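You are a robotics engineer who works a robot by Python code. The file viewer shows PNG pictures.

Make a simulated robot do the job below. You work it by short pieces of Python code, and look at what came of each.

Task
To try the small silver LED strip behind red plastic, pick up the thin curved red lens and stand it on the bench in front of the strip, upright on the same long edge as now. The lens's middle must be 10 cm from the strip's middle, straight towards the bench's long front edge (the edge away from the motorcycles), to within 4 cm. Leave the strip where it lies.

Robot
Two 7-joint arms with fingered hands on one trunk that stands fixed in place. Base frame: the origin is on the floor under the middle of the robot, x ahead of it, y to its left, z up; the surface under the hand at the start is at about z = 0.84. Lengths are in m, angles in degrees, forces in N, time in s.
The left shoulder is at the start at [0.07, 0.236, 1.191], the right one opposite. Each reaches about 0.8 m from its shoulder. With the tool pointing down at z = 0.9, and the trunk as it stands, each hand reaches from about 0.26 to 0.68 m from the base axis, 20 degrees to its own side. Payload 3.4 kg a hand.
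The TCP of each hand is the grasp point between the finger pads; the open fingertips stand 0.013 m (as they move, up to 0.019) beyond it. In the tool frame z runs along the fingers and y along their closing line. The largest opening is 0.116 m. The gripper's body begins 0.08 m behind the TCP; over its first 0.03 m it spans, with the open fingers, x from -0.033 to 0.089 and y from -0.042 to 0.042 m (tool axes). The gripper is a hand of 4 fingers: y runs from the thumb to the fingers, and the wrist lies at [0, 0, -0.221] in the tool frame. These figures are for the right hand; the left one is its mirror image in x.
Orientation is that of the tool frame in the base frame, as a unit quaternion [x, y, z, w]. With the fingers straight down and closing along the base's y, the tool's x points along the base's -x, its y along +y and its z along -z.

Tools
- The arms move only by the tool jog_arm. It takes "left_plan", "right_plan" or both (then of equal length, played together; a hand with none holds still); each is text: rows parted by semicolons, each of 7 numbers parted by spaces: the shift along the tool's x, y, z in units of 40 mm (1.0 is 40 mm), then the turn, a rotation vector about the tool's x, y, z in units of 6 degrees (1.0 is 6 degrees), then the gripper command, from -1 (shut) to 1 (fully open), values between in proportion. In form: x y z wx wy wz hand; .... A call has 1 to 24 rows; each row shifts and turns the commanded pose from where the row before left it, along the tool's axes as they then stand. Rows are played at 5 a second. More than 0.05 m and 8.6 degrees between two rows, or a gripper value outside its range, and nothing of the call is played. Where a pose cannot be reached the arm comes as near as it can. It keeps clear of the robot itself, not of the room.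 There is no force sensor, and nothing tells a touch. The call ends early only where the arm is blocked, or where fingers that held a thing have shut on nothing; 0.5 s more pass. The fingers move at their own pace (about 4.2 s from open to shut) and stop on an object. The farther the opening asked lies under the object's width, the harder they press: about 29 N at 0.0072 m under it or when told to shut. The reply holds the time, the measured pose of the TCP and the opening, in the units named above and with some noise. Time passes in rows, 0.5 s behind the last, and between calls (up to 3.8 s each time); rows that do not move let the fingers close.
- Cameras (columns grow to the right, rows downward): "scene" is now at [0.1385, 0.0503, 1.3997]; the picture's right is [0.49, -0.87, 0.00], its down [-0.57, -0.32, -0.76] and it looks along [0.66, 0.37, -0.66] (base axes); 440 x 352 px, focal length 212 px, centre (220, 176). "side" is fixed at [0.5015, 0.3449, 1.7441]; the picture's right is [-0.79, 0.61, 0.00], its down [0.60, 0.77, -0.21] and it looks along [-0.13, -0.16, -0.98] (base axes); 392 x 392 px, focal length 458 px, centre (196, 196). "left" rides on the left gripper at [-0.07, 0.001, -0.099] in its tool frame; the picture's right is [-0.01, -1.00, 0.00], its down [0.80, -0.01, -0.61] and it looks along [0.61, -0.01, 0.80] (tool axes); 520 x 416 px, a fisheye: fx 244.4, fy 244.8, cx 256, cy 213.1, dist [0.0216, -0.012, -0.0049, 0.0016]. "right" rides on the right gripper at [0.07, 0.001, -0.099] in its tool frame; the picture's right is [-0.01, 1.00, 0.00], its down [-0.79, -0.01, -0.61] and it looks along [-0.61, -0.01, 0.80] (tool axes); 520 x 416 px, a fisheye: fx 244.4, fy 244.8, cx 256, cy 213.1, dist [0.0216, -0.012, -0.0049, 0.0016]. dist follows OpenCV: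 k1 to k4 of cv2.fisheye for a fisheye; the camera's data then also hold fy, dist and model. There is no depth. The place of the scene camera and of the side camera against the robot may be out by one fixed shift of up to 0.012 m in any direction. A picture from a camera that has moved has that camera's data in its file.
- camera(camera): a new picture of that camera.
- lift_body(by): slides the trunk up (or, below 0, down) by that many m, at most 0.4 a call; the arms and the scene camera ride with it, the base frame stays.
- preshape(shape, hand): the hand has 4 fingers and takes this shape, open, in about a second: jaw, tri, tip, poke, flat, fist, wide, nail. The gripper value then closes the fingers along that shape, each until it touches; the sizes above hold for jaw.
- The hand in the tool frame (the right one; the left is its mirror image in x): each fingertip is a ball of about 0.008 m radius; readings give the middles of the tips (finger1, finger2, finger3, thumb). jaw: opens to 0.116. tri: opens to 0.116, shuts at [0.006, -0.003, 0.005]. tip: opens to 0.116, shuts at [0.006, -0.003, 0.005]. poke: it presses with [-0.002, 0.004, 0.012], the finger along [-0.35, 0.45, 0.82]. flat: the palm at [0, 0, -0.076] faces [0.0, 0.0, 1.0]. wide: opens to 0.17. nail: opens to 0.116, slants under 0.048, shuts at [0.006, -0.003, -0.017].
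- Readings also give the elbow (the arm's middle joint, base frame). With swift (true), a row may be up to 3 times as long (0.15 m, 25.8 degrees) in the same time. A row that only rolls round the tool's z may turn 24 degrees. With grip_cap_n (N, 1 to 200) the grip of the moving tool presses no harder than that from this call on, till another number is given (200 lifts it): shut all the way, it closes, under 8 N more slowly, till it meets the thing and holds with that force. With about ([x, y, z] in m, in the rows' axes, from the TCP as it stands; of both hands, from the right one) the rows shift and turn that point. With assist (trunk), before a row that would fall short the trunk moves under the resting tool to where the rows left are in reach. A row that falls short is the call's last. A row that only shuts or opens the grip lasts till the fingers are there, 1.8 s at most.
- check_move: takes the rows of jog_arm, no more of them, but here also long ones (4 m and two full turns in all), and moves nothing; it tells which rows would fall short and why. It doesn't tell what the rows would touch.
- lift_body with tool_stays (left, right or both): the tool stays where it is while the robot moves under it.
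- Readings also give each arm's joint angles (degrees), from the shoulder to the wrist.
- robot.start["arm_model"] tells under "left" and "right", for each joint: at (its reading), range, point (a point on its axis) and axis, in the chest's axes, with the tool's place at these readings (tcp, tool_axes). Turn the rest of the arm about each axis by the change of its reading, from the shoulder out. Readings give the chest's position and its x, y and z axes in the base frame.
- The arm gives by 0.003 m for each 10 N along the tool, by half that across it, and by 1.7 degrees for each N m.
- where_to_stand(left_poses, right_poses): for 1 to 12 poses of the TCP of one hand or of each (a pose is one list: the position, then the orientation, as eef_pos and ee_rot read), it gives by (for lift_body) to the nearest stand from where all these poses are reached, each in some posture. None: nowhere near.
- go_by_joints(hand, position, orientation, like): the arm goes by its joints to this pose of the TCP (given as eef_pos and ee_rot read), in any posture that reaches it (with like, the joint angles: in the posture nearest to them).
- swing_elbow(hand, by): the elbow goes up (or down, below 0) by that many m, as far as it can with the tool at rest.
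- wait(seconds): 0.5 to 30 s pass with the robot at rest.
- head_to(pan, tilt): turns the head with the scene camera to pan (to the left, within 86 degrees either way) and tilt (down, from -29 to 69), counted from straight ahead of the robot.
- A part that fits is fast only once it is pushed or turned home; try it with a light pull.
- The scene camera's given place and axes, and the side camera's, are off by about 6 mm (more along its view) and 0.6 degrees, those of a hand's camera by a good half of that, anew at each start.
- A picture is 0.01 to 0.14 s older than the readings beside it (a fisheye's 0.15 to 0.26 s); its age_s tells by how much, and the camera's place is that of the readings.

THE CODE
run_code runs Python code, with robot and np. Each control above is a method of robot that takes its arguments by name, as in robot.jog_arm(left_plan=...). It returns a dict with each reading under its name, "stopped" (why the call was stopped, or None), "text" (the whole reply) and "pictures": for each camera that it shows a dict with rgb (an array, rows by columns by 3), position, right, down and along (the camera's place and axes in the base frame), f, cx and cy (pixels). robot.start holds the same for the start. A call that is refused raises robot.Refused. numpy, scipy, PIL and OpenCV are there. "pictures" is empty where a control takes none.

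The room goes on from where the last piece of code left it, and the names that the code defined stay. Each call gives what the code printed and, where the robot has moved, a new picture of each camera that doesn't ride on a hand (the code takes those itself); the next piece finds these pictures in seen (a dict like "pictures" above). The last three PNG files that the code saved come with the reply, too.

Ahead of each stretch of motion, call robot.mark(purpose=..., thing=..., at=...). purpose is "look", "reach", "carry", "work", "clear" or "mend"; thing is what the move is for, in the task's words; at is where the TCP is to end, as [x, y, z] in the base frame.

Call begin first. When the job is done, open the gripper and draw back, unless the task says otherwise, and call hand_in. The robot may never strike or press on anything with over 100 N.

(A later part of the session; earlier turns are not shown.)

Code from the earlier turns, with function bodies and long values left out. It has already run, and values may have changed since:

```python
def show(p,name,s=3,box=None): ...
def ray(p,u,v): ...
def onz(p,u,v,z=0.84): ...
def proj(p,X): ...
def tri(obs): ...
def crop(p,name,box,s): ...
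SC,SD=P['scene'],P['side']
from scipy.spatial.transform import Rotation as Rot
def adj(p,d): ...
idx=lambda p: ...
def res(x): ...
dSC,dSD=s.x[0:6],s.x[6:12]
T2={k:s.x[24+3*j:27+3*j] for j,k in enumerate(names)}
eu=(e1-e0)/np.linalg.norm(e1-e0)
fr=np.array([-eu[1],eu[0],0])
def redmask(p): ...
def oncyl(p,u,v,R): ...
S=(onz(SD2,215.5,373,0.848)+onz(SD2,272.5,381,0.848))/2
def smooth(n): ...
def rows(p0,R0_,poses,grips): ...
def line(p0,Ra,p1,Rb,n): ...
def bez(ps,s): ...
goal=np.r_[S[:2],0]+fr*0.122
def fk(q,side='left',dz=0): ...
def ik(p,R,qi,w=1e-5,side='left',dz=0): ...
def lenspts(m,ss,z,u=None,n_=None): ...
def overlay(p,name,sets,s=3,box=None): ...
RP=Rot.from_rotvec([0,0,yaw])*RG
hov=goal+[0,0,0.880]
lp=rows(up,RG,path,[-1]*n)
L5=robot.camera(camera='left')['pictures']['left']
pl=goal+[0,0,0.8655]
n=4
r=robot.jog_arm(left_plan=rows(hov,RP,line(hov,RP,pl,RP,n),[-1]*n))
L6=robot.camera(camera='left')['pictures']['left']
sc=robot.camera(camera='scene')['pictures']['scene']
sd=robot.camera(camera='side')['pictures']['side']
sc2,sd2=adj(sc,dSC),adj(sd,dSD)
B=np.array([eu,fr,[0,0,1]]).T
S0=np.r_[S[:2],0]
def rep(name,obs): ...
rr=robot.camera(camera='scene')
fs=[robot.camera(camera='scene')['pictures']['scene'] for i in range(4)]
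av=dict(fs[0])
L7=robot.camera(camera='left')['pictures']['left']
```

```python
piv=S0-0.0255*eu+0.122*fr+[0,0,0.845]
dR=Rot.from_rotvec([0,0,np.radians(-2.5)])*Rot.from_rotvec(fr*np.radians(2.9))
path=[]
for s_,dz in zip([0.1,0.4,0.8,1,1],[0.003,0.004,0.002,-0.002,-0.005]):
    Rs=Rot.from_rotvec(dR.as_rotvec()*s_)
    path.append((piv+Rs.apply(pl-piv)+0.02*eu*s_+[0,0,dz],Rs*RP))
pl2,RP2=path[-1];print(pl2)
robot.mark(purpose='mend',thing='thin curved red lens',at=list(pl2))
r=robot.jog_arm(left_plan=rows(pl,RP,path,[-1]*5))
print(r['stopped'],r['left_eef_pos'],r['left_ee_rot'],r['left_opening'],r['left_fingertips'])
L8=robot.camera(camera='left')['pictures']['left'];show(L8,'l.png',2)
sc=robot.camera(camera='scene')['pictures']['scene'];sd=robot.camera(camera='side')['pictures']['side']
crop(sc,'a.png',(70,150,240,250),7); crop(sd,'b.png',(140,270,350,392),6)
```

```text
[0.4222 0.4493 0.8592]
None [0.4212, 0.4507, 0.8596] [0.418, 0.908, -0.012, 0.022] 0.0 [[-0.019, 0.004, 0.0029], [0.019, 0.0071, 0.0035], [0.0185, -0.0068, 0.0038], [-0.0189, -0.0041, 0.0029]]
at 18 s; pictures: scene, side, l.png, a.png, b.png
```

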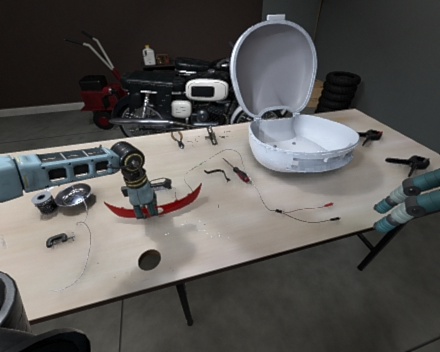

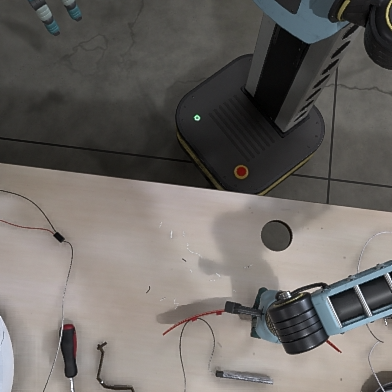

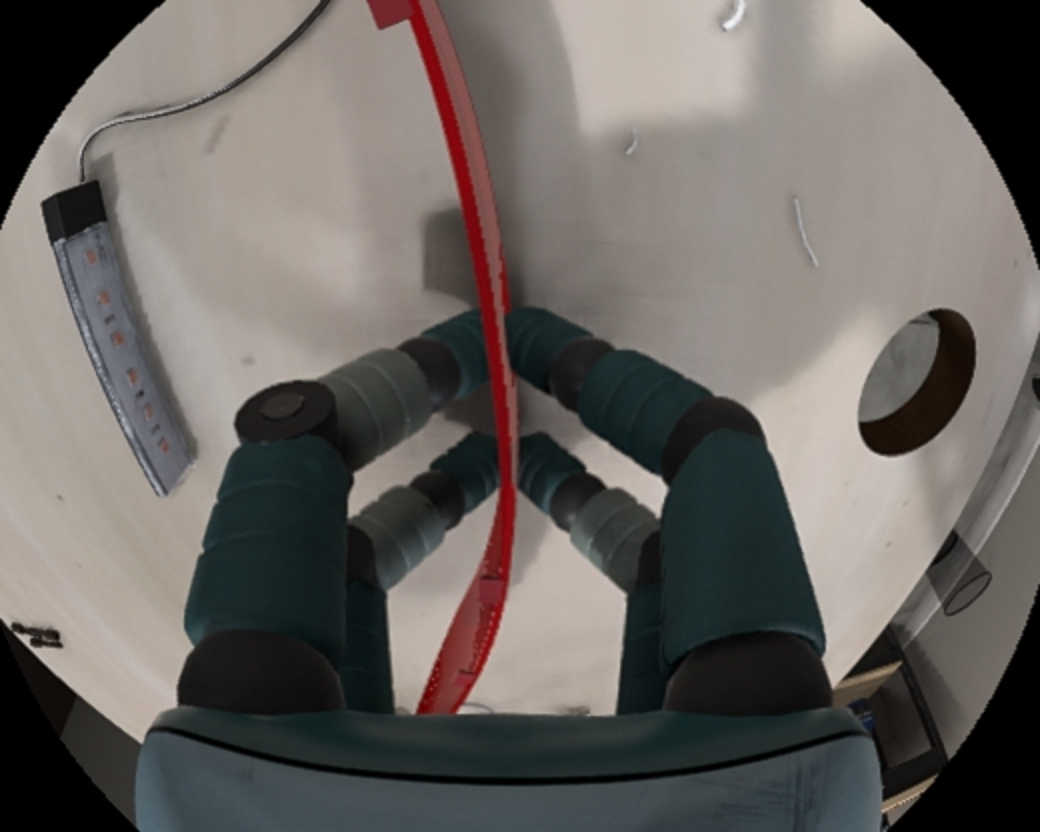

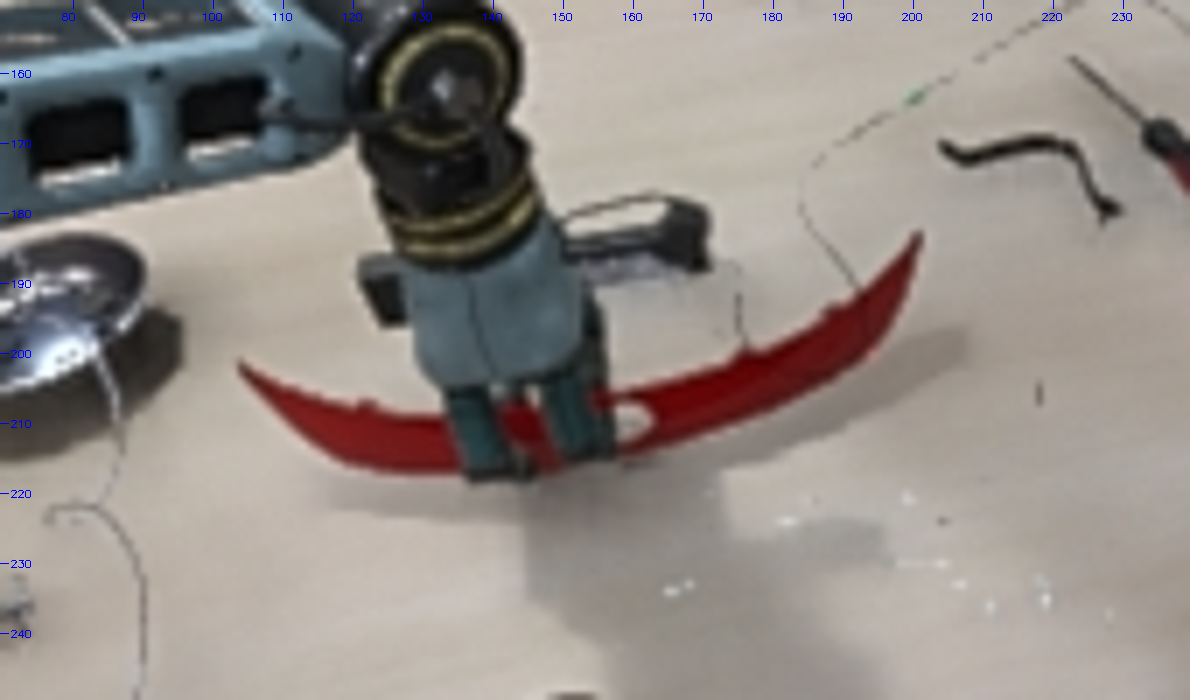

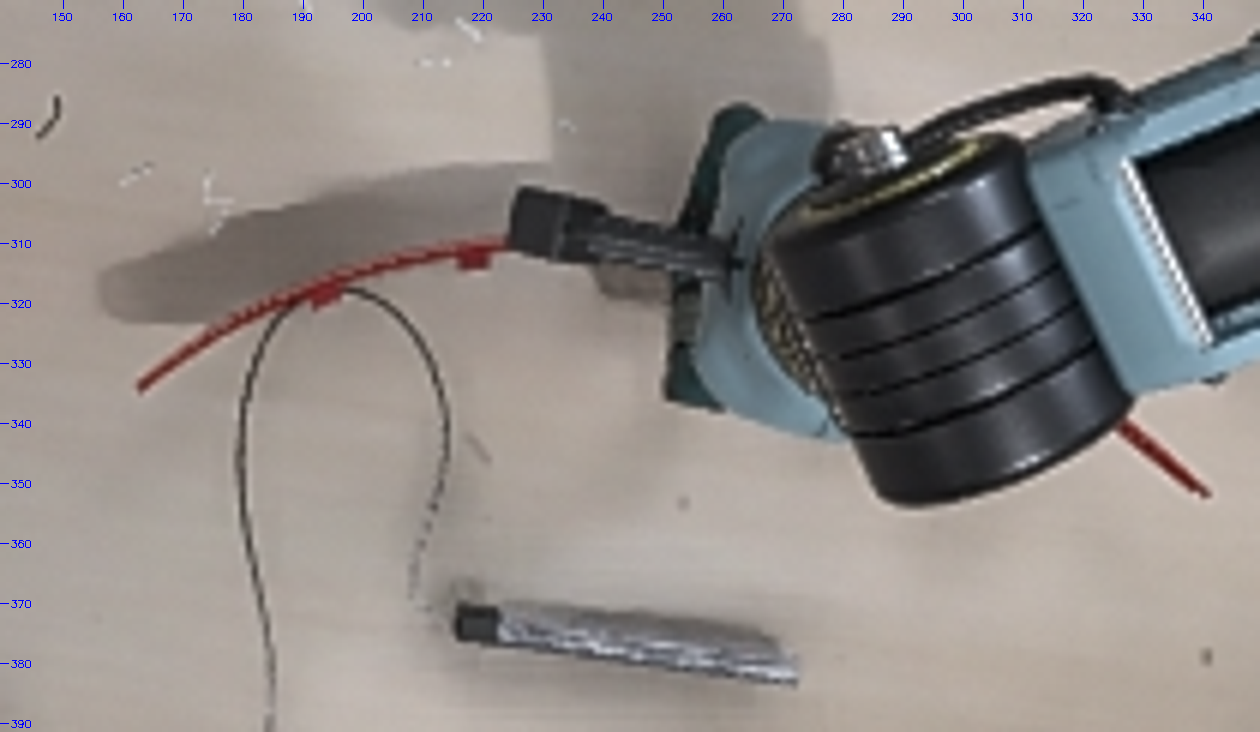

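```python
def avg(cam,n=5):
    fs=[robot.camera(camera=cam)['pictures'][cam] for i in range(n)]
    av=dict(fs[0]);av['rgb']=np.mean([f['rgb'] for f in fs],0).astype(np.uint8);return av
sc,sd=avg('scene'),avg('side')
sc2,sd2=adj(sc,dSC),adj(sd,dSD)
tl=rep('tl',[(sc2,103.5,201.2),(sd2,341,352)]);tr=rep('tr',[(sc2,201,182.7),(sd2,162.6,334.3)])
rep('tab4',[(sc2,188.3,194.2),(sd2,193.8,319)]);rep('tab3',[(sc2,176,200.3),(sd2,218.5,312.8)])
crop(sd,'b.png',(160,300,230,345),16);crop(SD,'c.png',(160,300,230,345),16);crop(sc,'a.png',(95,175,215,230),10)
```

```text
tl [0.1573 0.0704 0.9001] [0.0011, 0.0011]
tr [-0.1574  0.0604  0.8914] [0.0006, 0.0006]
tab4 [-0.1056  0.0929  0.8802] [0.0008, 0.0008]
tab3 [-0.0621  0.1094  0.8799] [0.0006, 0.0006]
at 18 s; pictures: b.png, c.png, a.png
```

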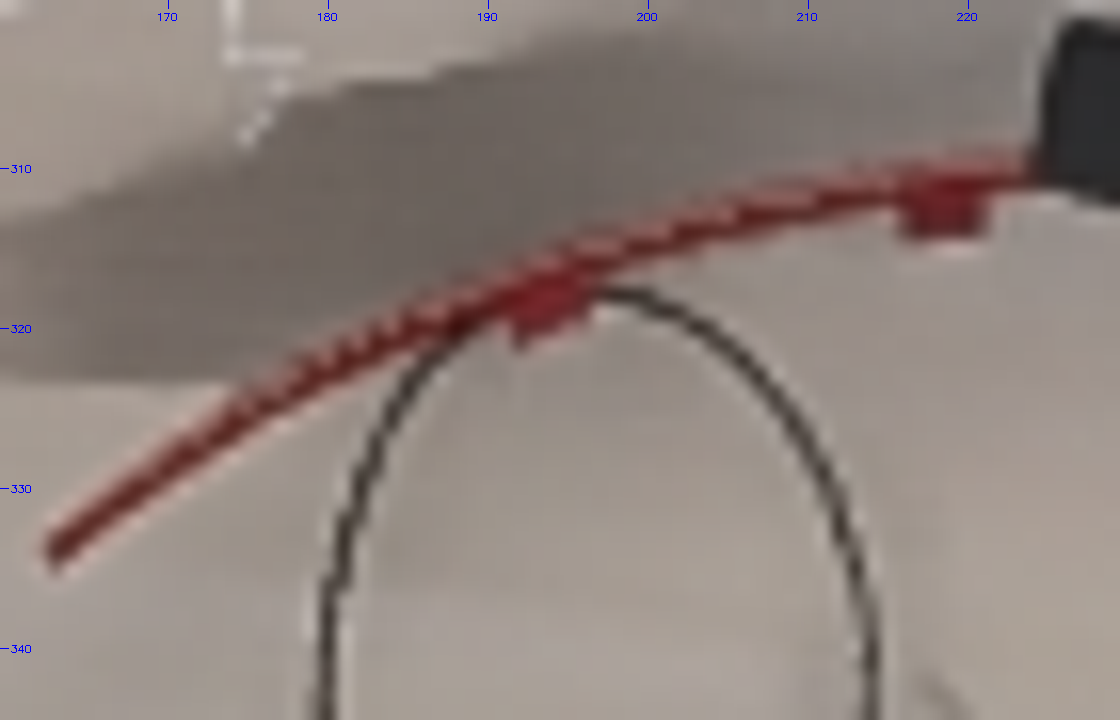

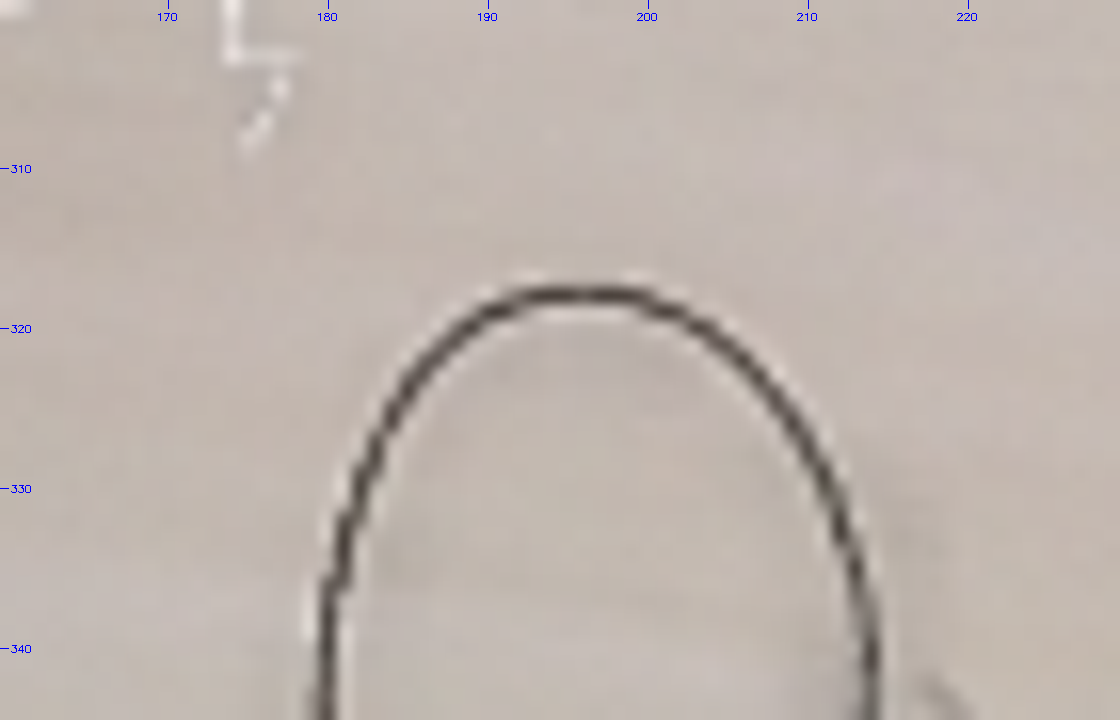

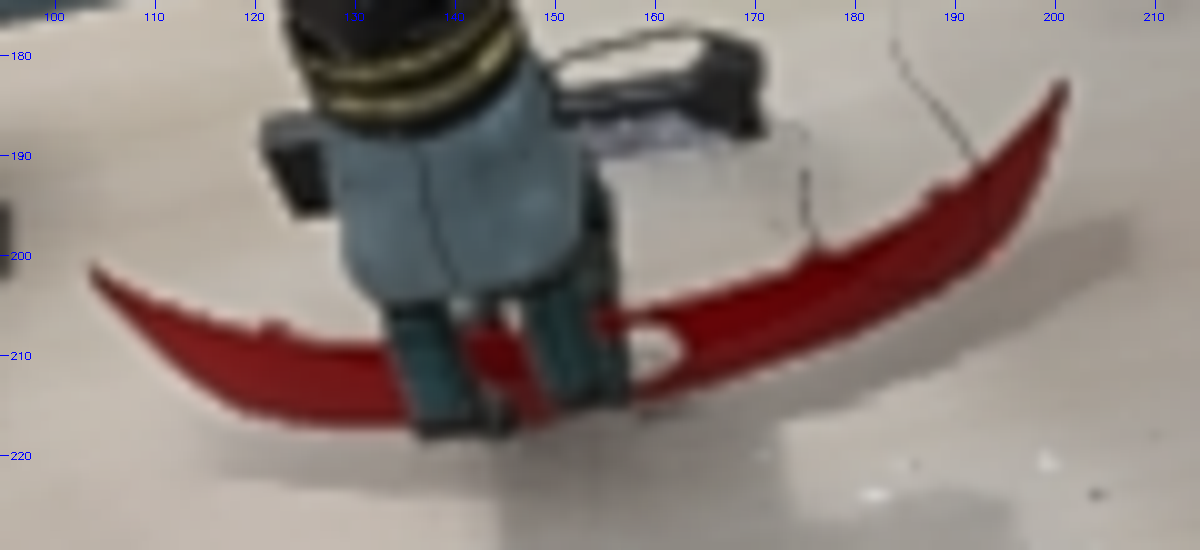

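```python
pl3=pl2+0.002*fr+[0,0,-0.002]
robot.mark(purpose='clear',thing='thin curved red lens',at=list(pl3))
r=robot.jog_arm(left_plan=rows(pl2,RP2,[(pl3,RP2)]*4,[-1,-1,-0.8,-0.3]))
print(r['stopped'],r['left_eef_pos'],r['left_ee_rot'],r['left_opening'],r['left_fingertips'])
L9=robot.camera(camera='left')['pictures']['left'];show(L9,'l.png',2)
sc,sd=avg('scene'),avg('side')
crop(sc,'a.png',(70,150,240,250),7); crop(sd,'b.png',(140,270,350,392),6)
```

```text
None [0.4187, 0.4487, 0.8579] [0.417, 0.908, -0.012, 0.021] 0.039 [[-0.019, 0.0285, 0.0046], [0.0182, 0.0279, 0.0059], [0.019, -0.0275, 0.0056], [-0.0192, -0.0281, 0.0049]]
at 20 s; pictures: scene, side, l.png, a.png, b.png
```

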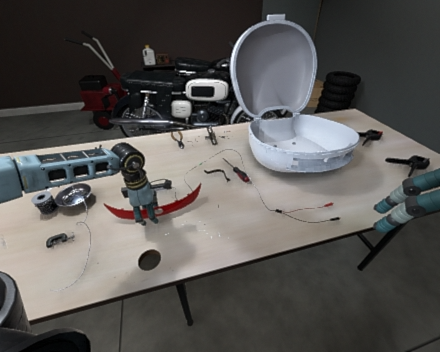

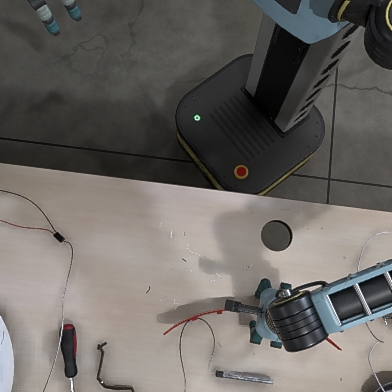

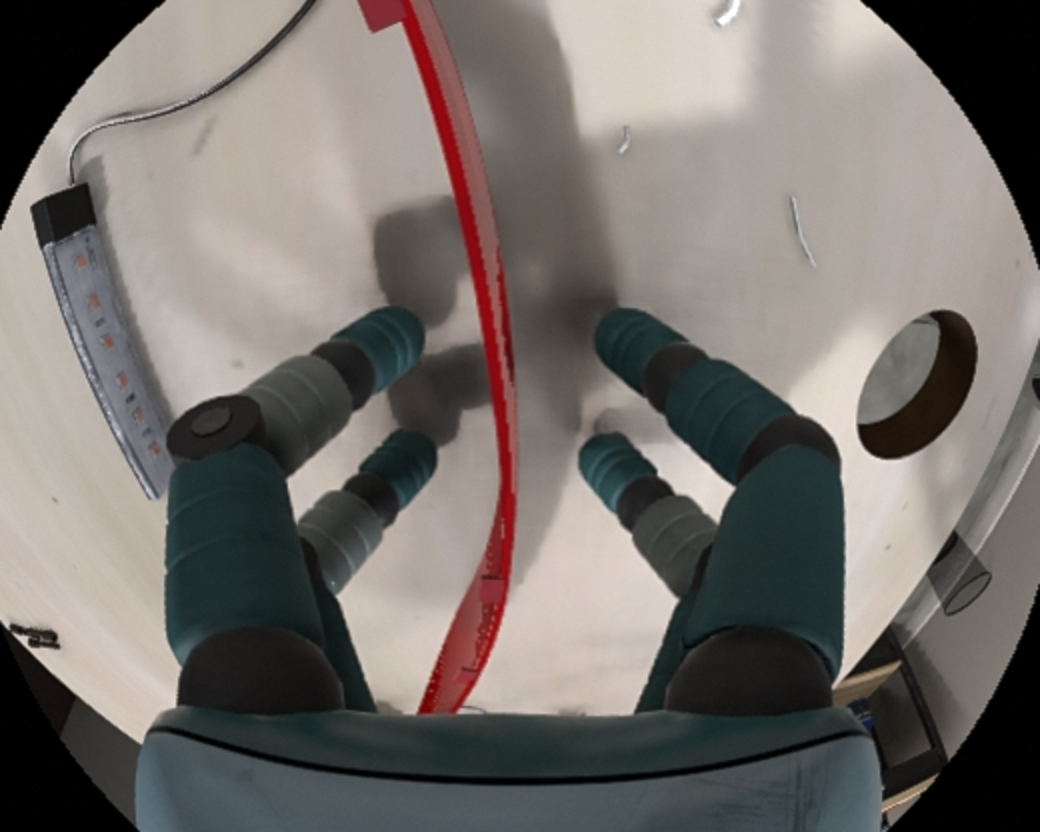

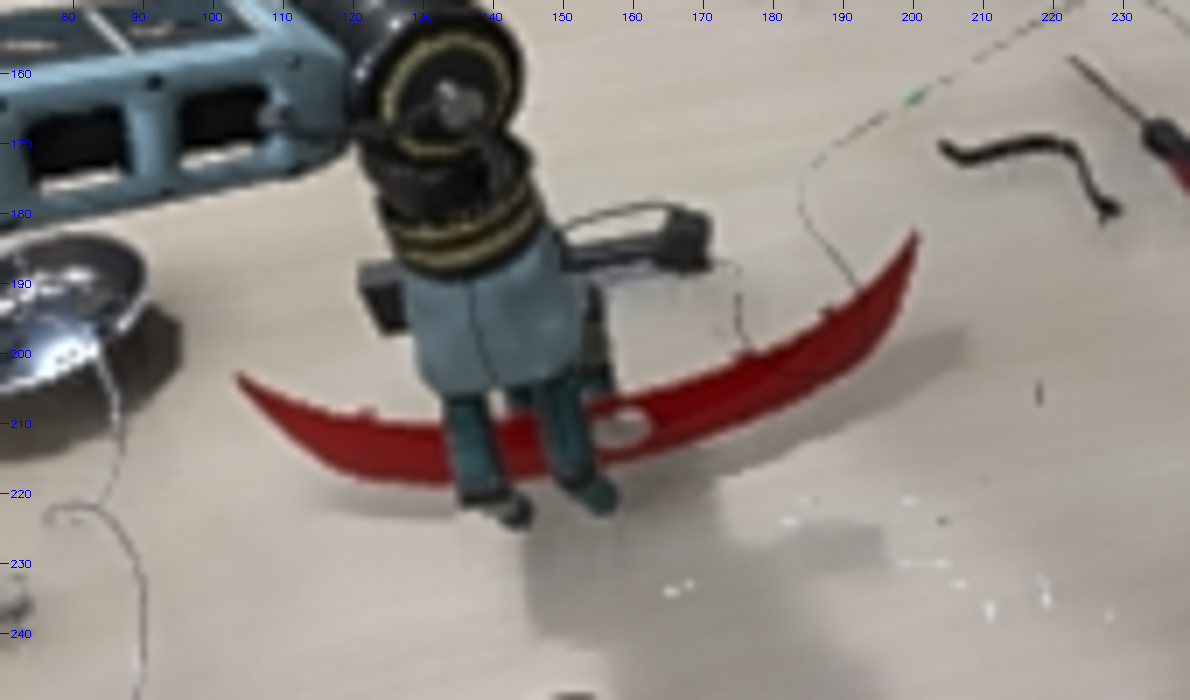

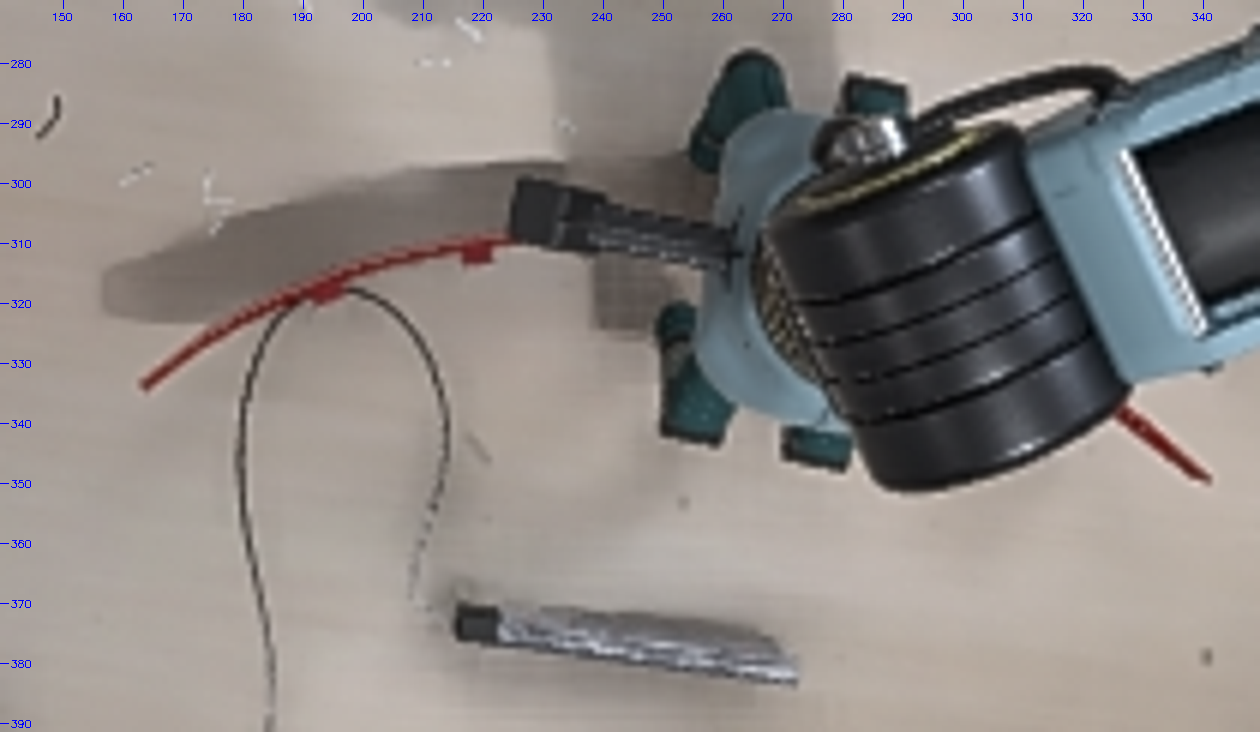

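```python
end=np.array([0.34,0.46,1.04])
n=13
path=[(bez([pl3,pl3+[0,0,0.1],pl3+[0,0,0.15],end],s),RP2) for s in smooth(n)]
lp=rows(pl3,RP2,path,np.linspace(-0.2,1,n))
ck=robot.check_move(left_plan=lp)['text'];print(ck)
if 'every row is in reach' in ck:
    robot.mark(purpose='clear',thing='thin curved red lens',at=list(end))
    r=robot.jog_arm(left_plan=lp)
    print(r['stopped'],r['left_eef_pos'],r['left_opening'])
    sc,sd=avg('scene'),avg('side')
    L10=robot.camera(camera='left')['pictures']['left'];show(L10,'l.png',2)
    crop(sc,'a.png',(70,150,240,250),7); crop(sd,'b.png',(140,270,350,392),6)
```

```text
every row is in reach
left fingertips at the last pose, as now bent (base frame): [[0.374, 0.463, 1.036], [0.349, 0.492, 1.034], [0.306, 0.456, 1.034], [0.331, 0.427, 1.036]]
None [0.34, 0.4599, 1.0414] 0.116
at 23 s; pictures: scene, side, l.png, a.png, b.png
```

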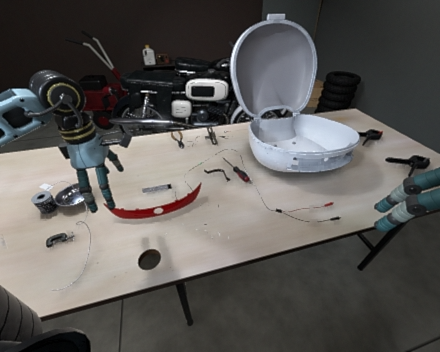

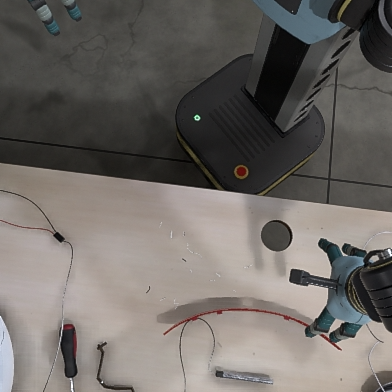

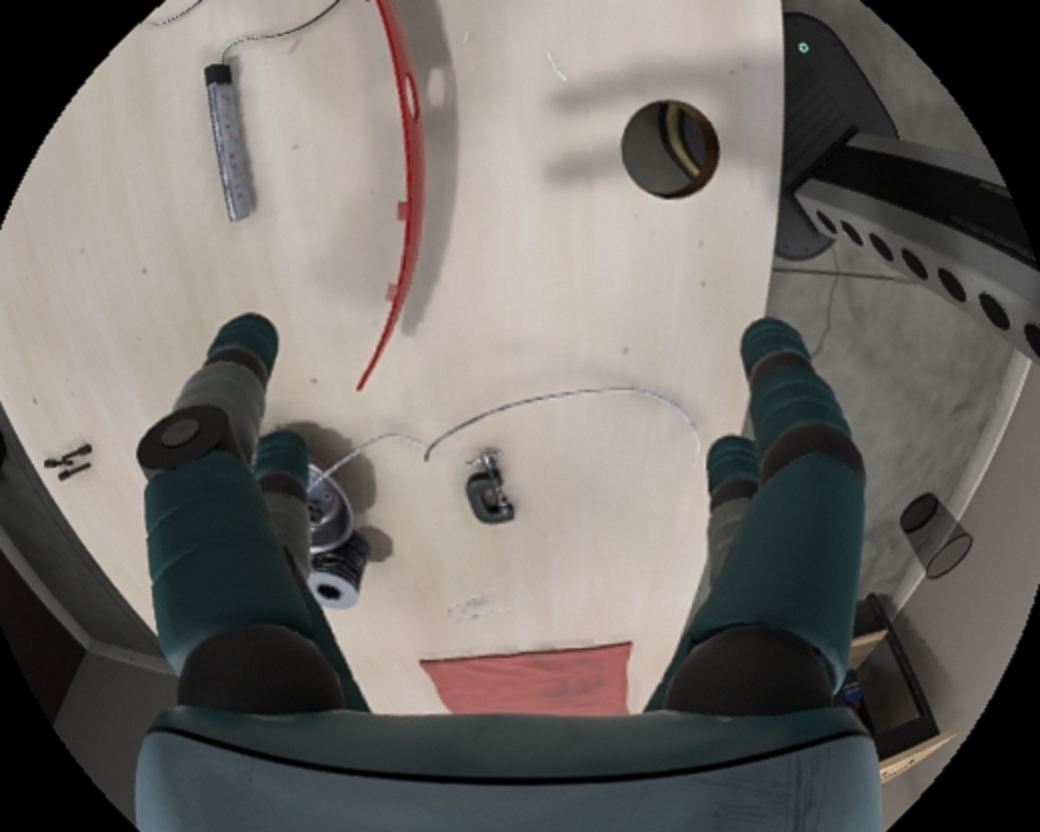

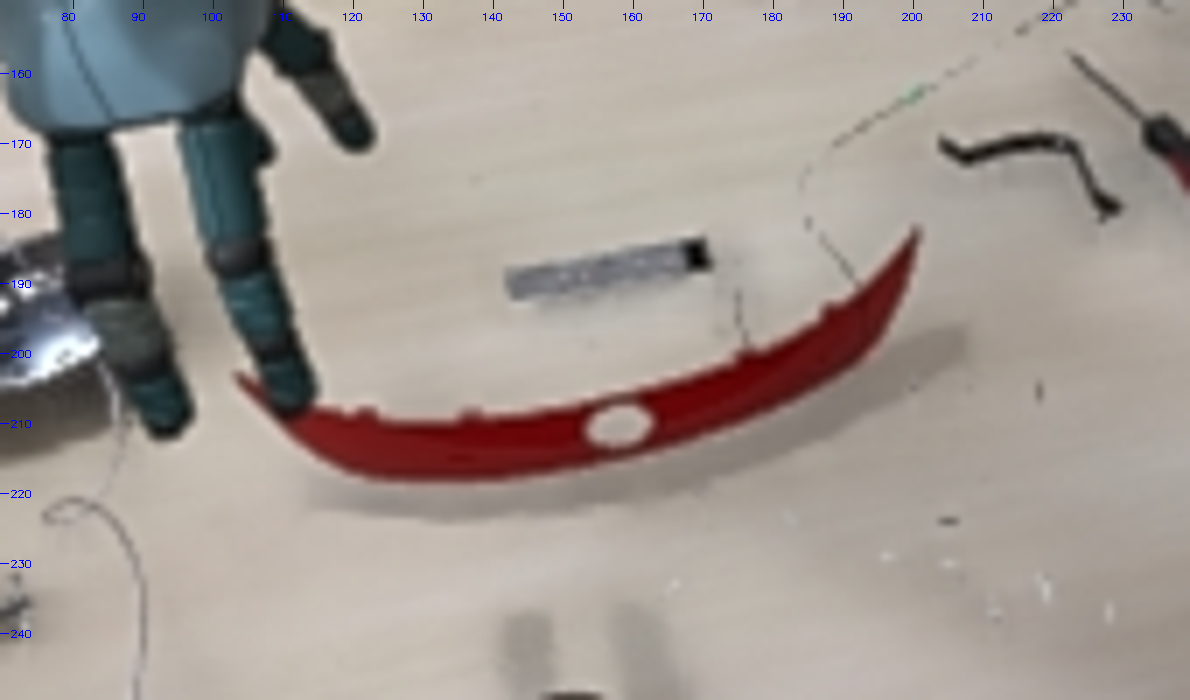

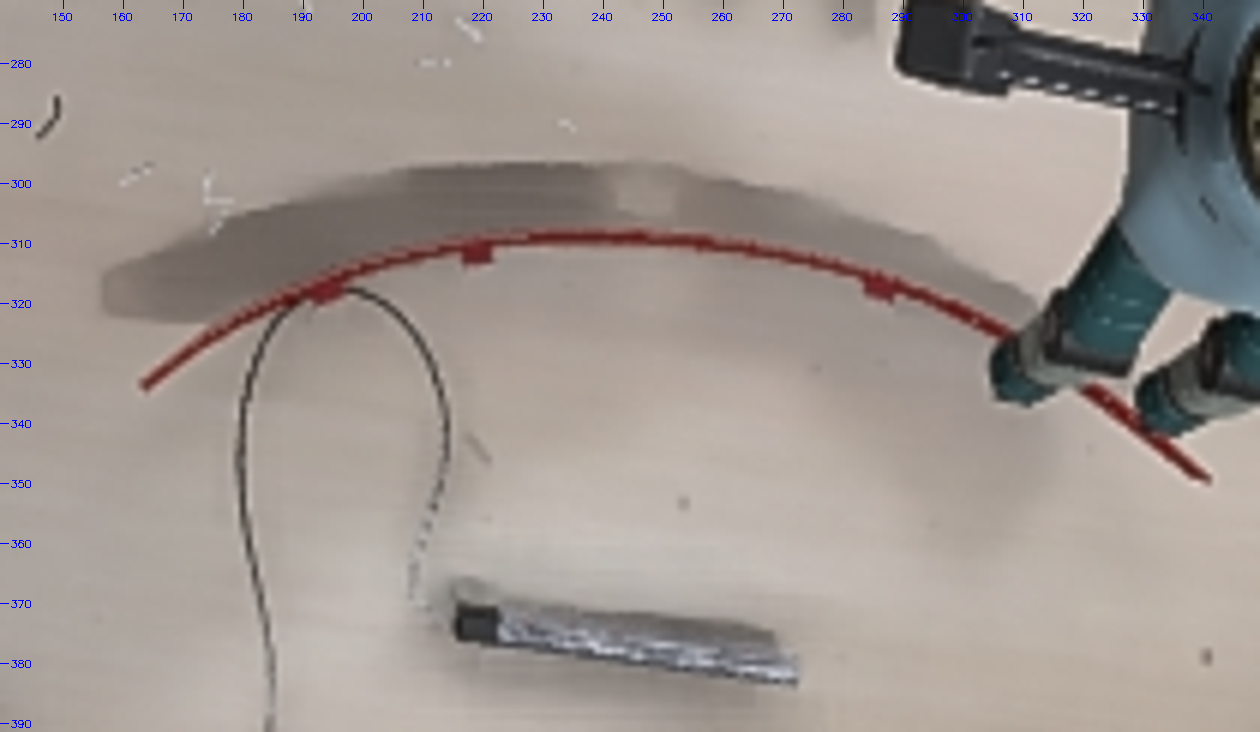

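```python
sc2,sd2=adj(sc,dSC),adj(sd,dSD)
tl=rep('tl',[(sc2,103,202.8),(sd2,341.3,349.7)]);tr=rep('tr',[(sc2,200.7,182.2),(sd2,163.3,334)])
h=rep('hole (middle of arc)',[(sc2,158,210.2),(sd2,252.5,309.3)])
print('outline centre',((h+(tl+tr)/2)/2-S0)@B)
print('strip now',((onz(sd2,215.5,373,0.848)+onz(sd2,272.5,381,0.848))/2-S0)@B)
```

```text
tl [0.1594 0.074  0.8954] [0.0009, 0.0009]
tr [-0.1562  0.0612  0.8931] [0.0006, 0.0006]
hole (middle of arc) [0.0002 0.123  0.8639] [0.0014, 0.0014]
outline centre [0.0009 0.0953 0.8791]
strip now [0.    0.    0.848]
at 23 s; pictures: none, as the robot has not moved
```

Request:
hand_in()

```text
Handed in.
```

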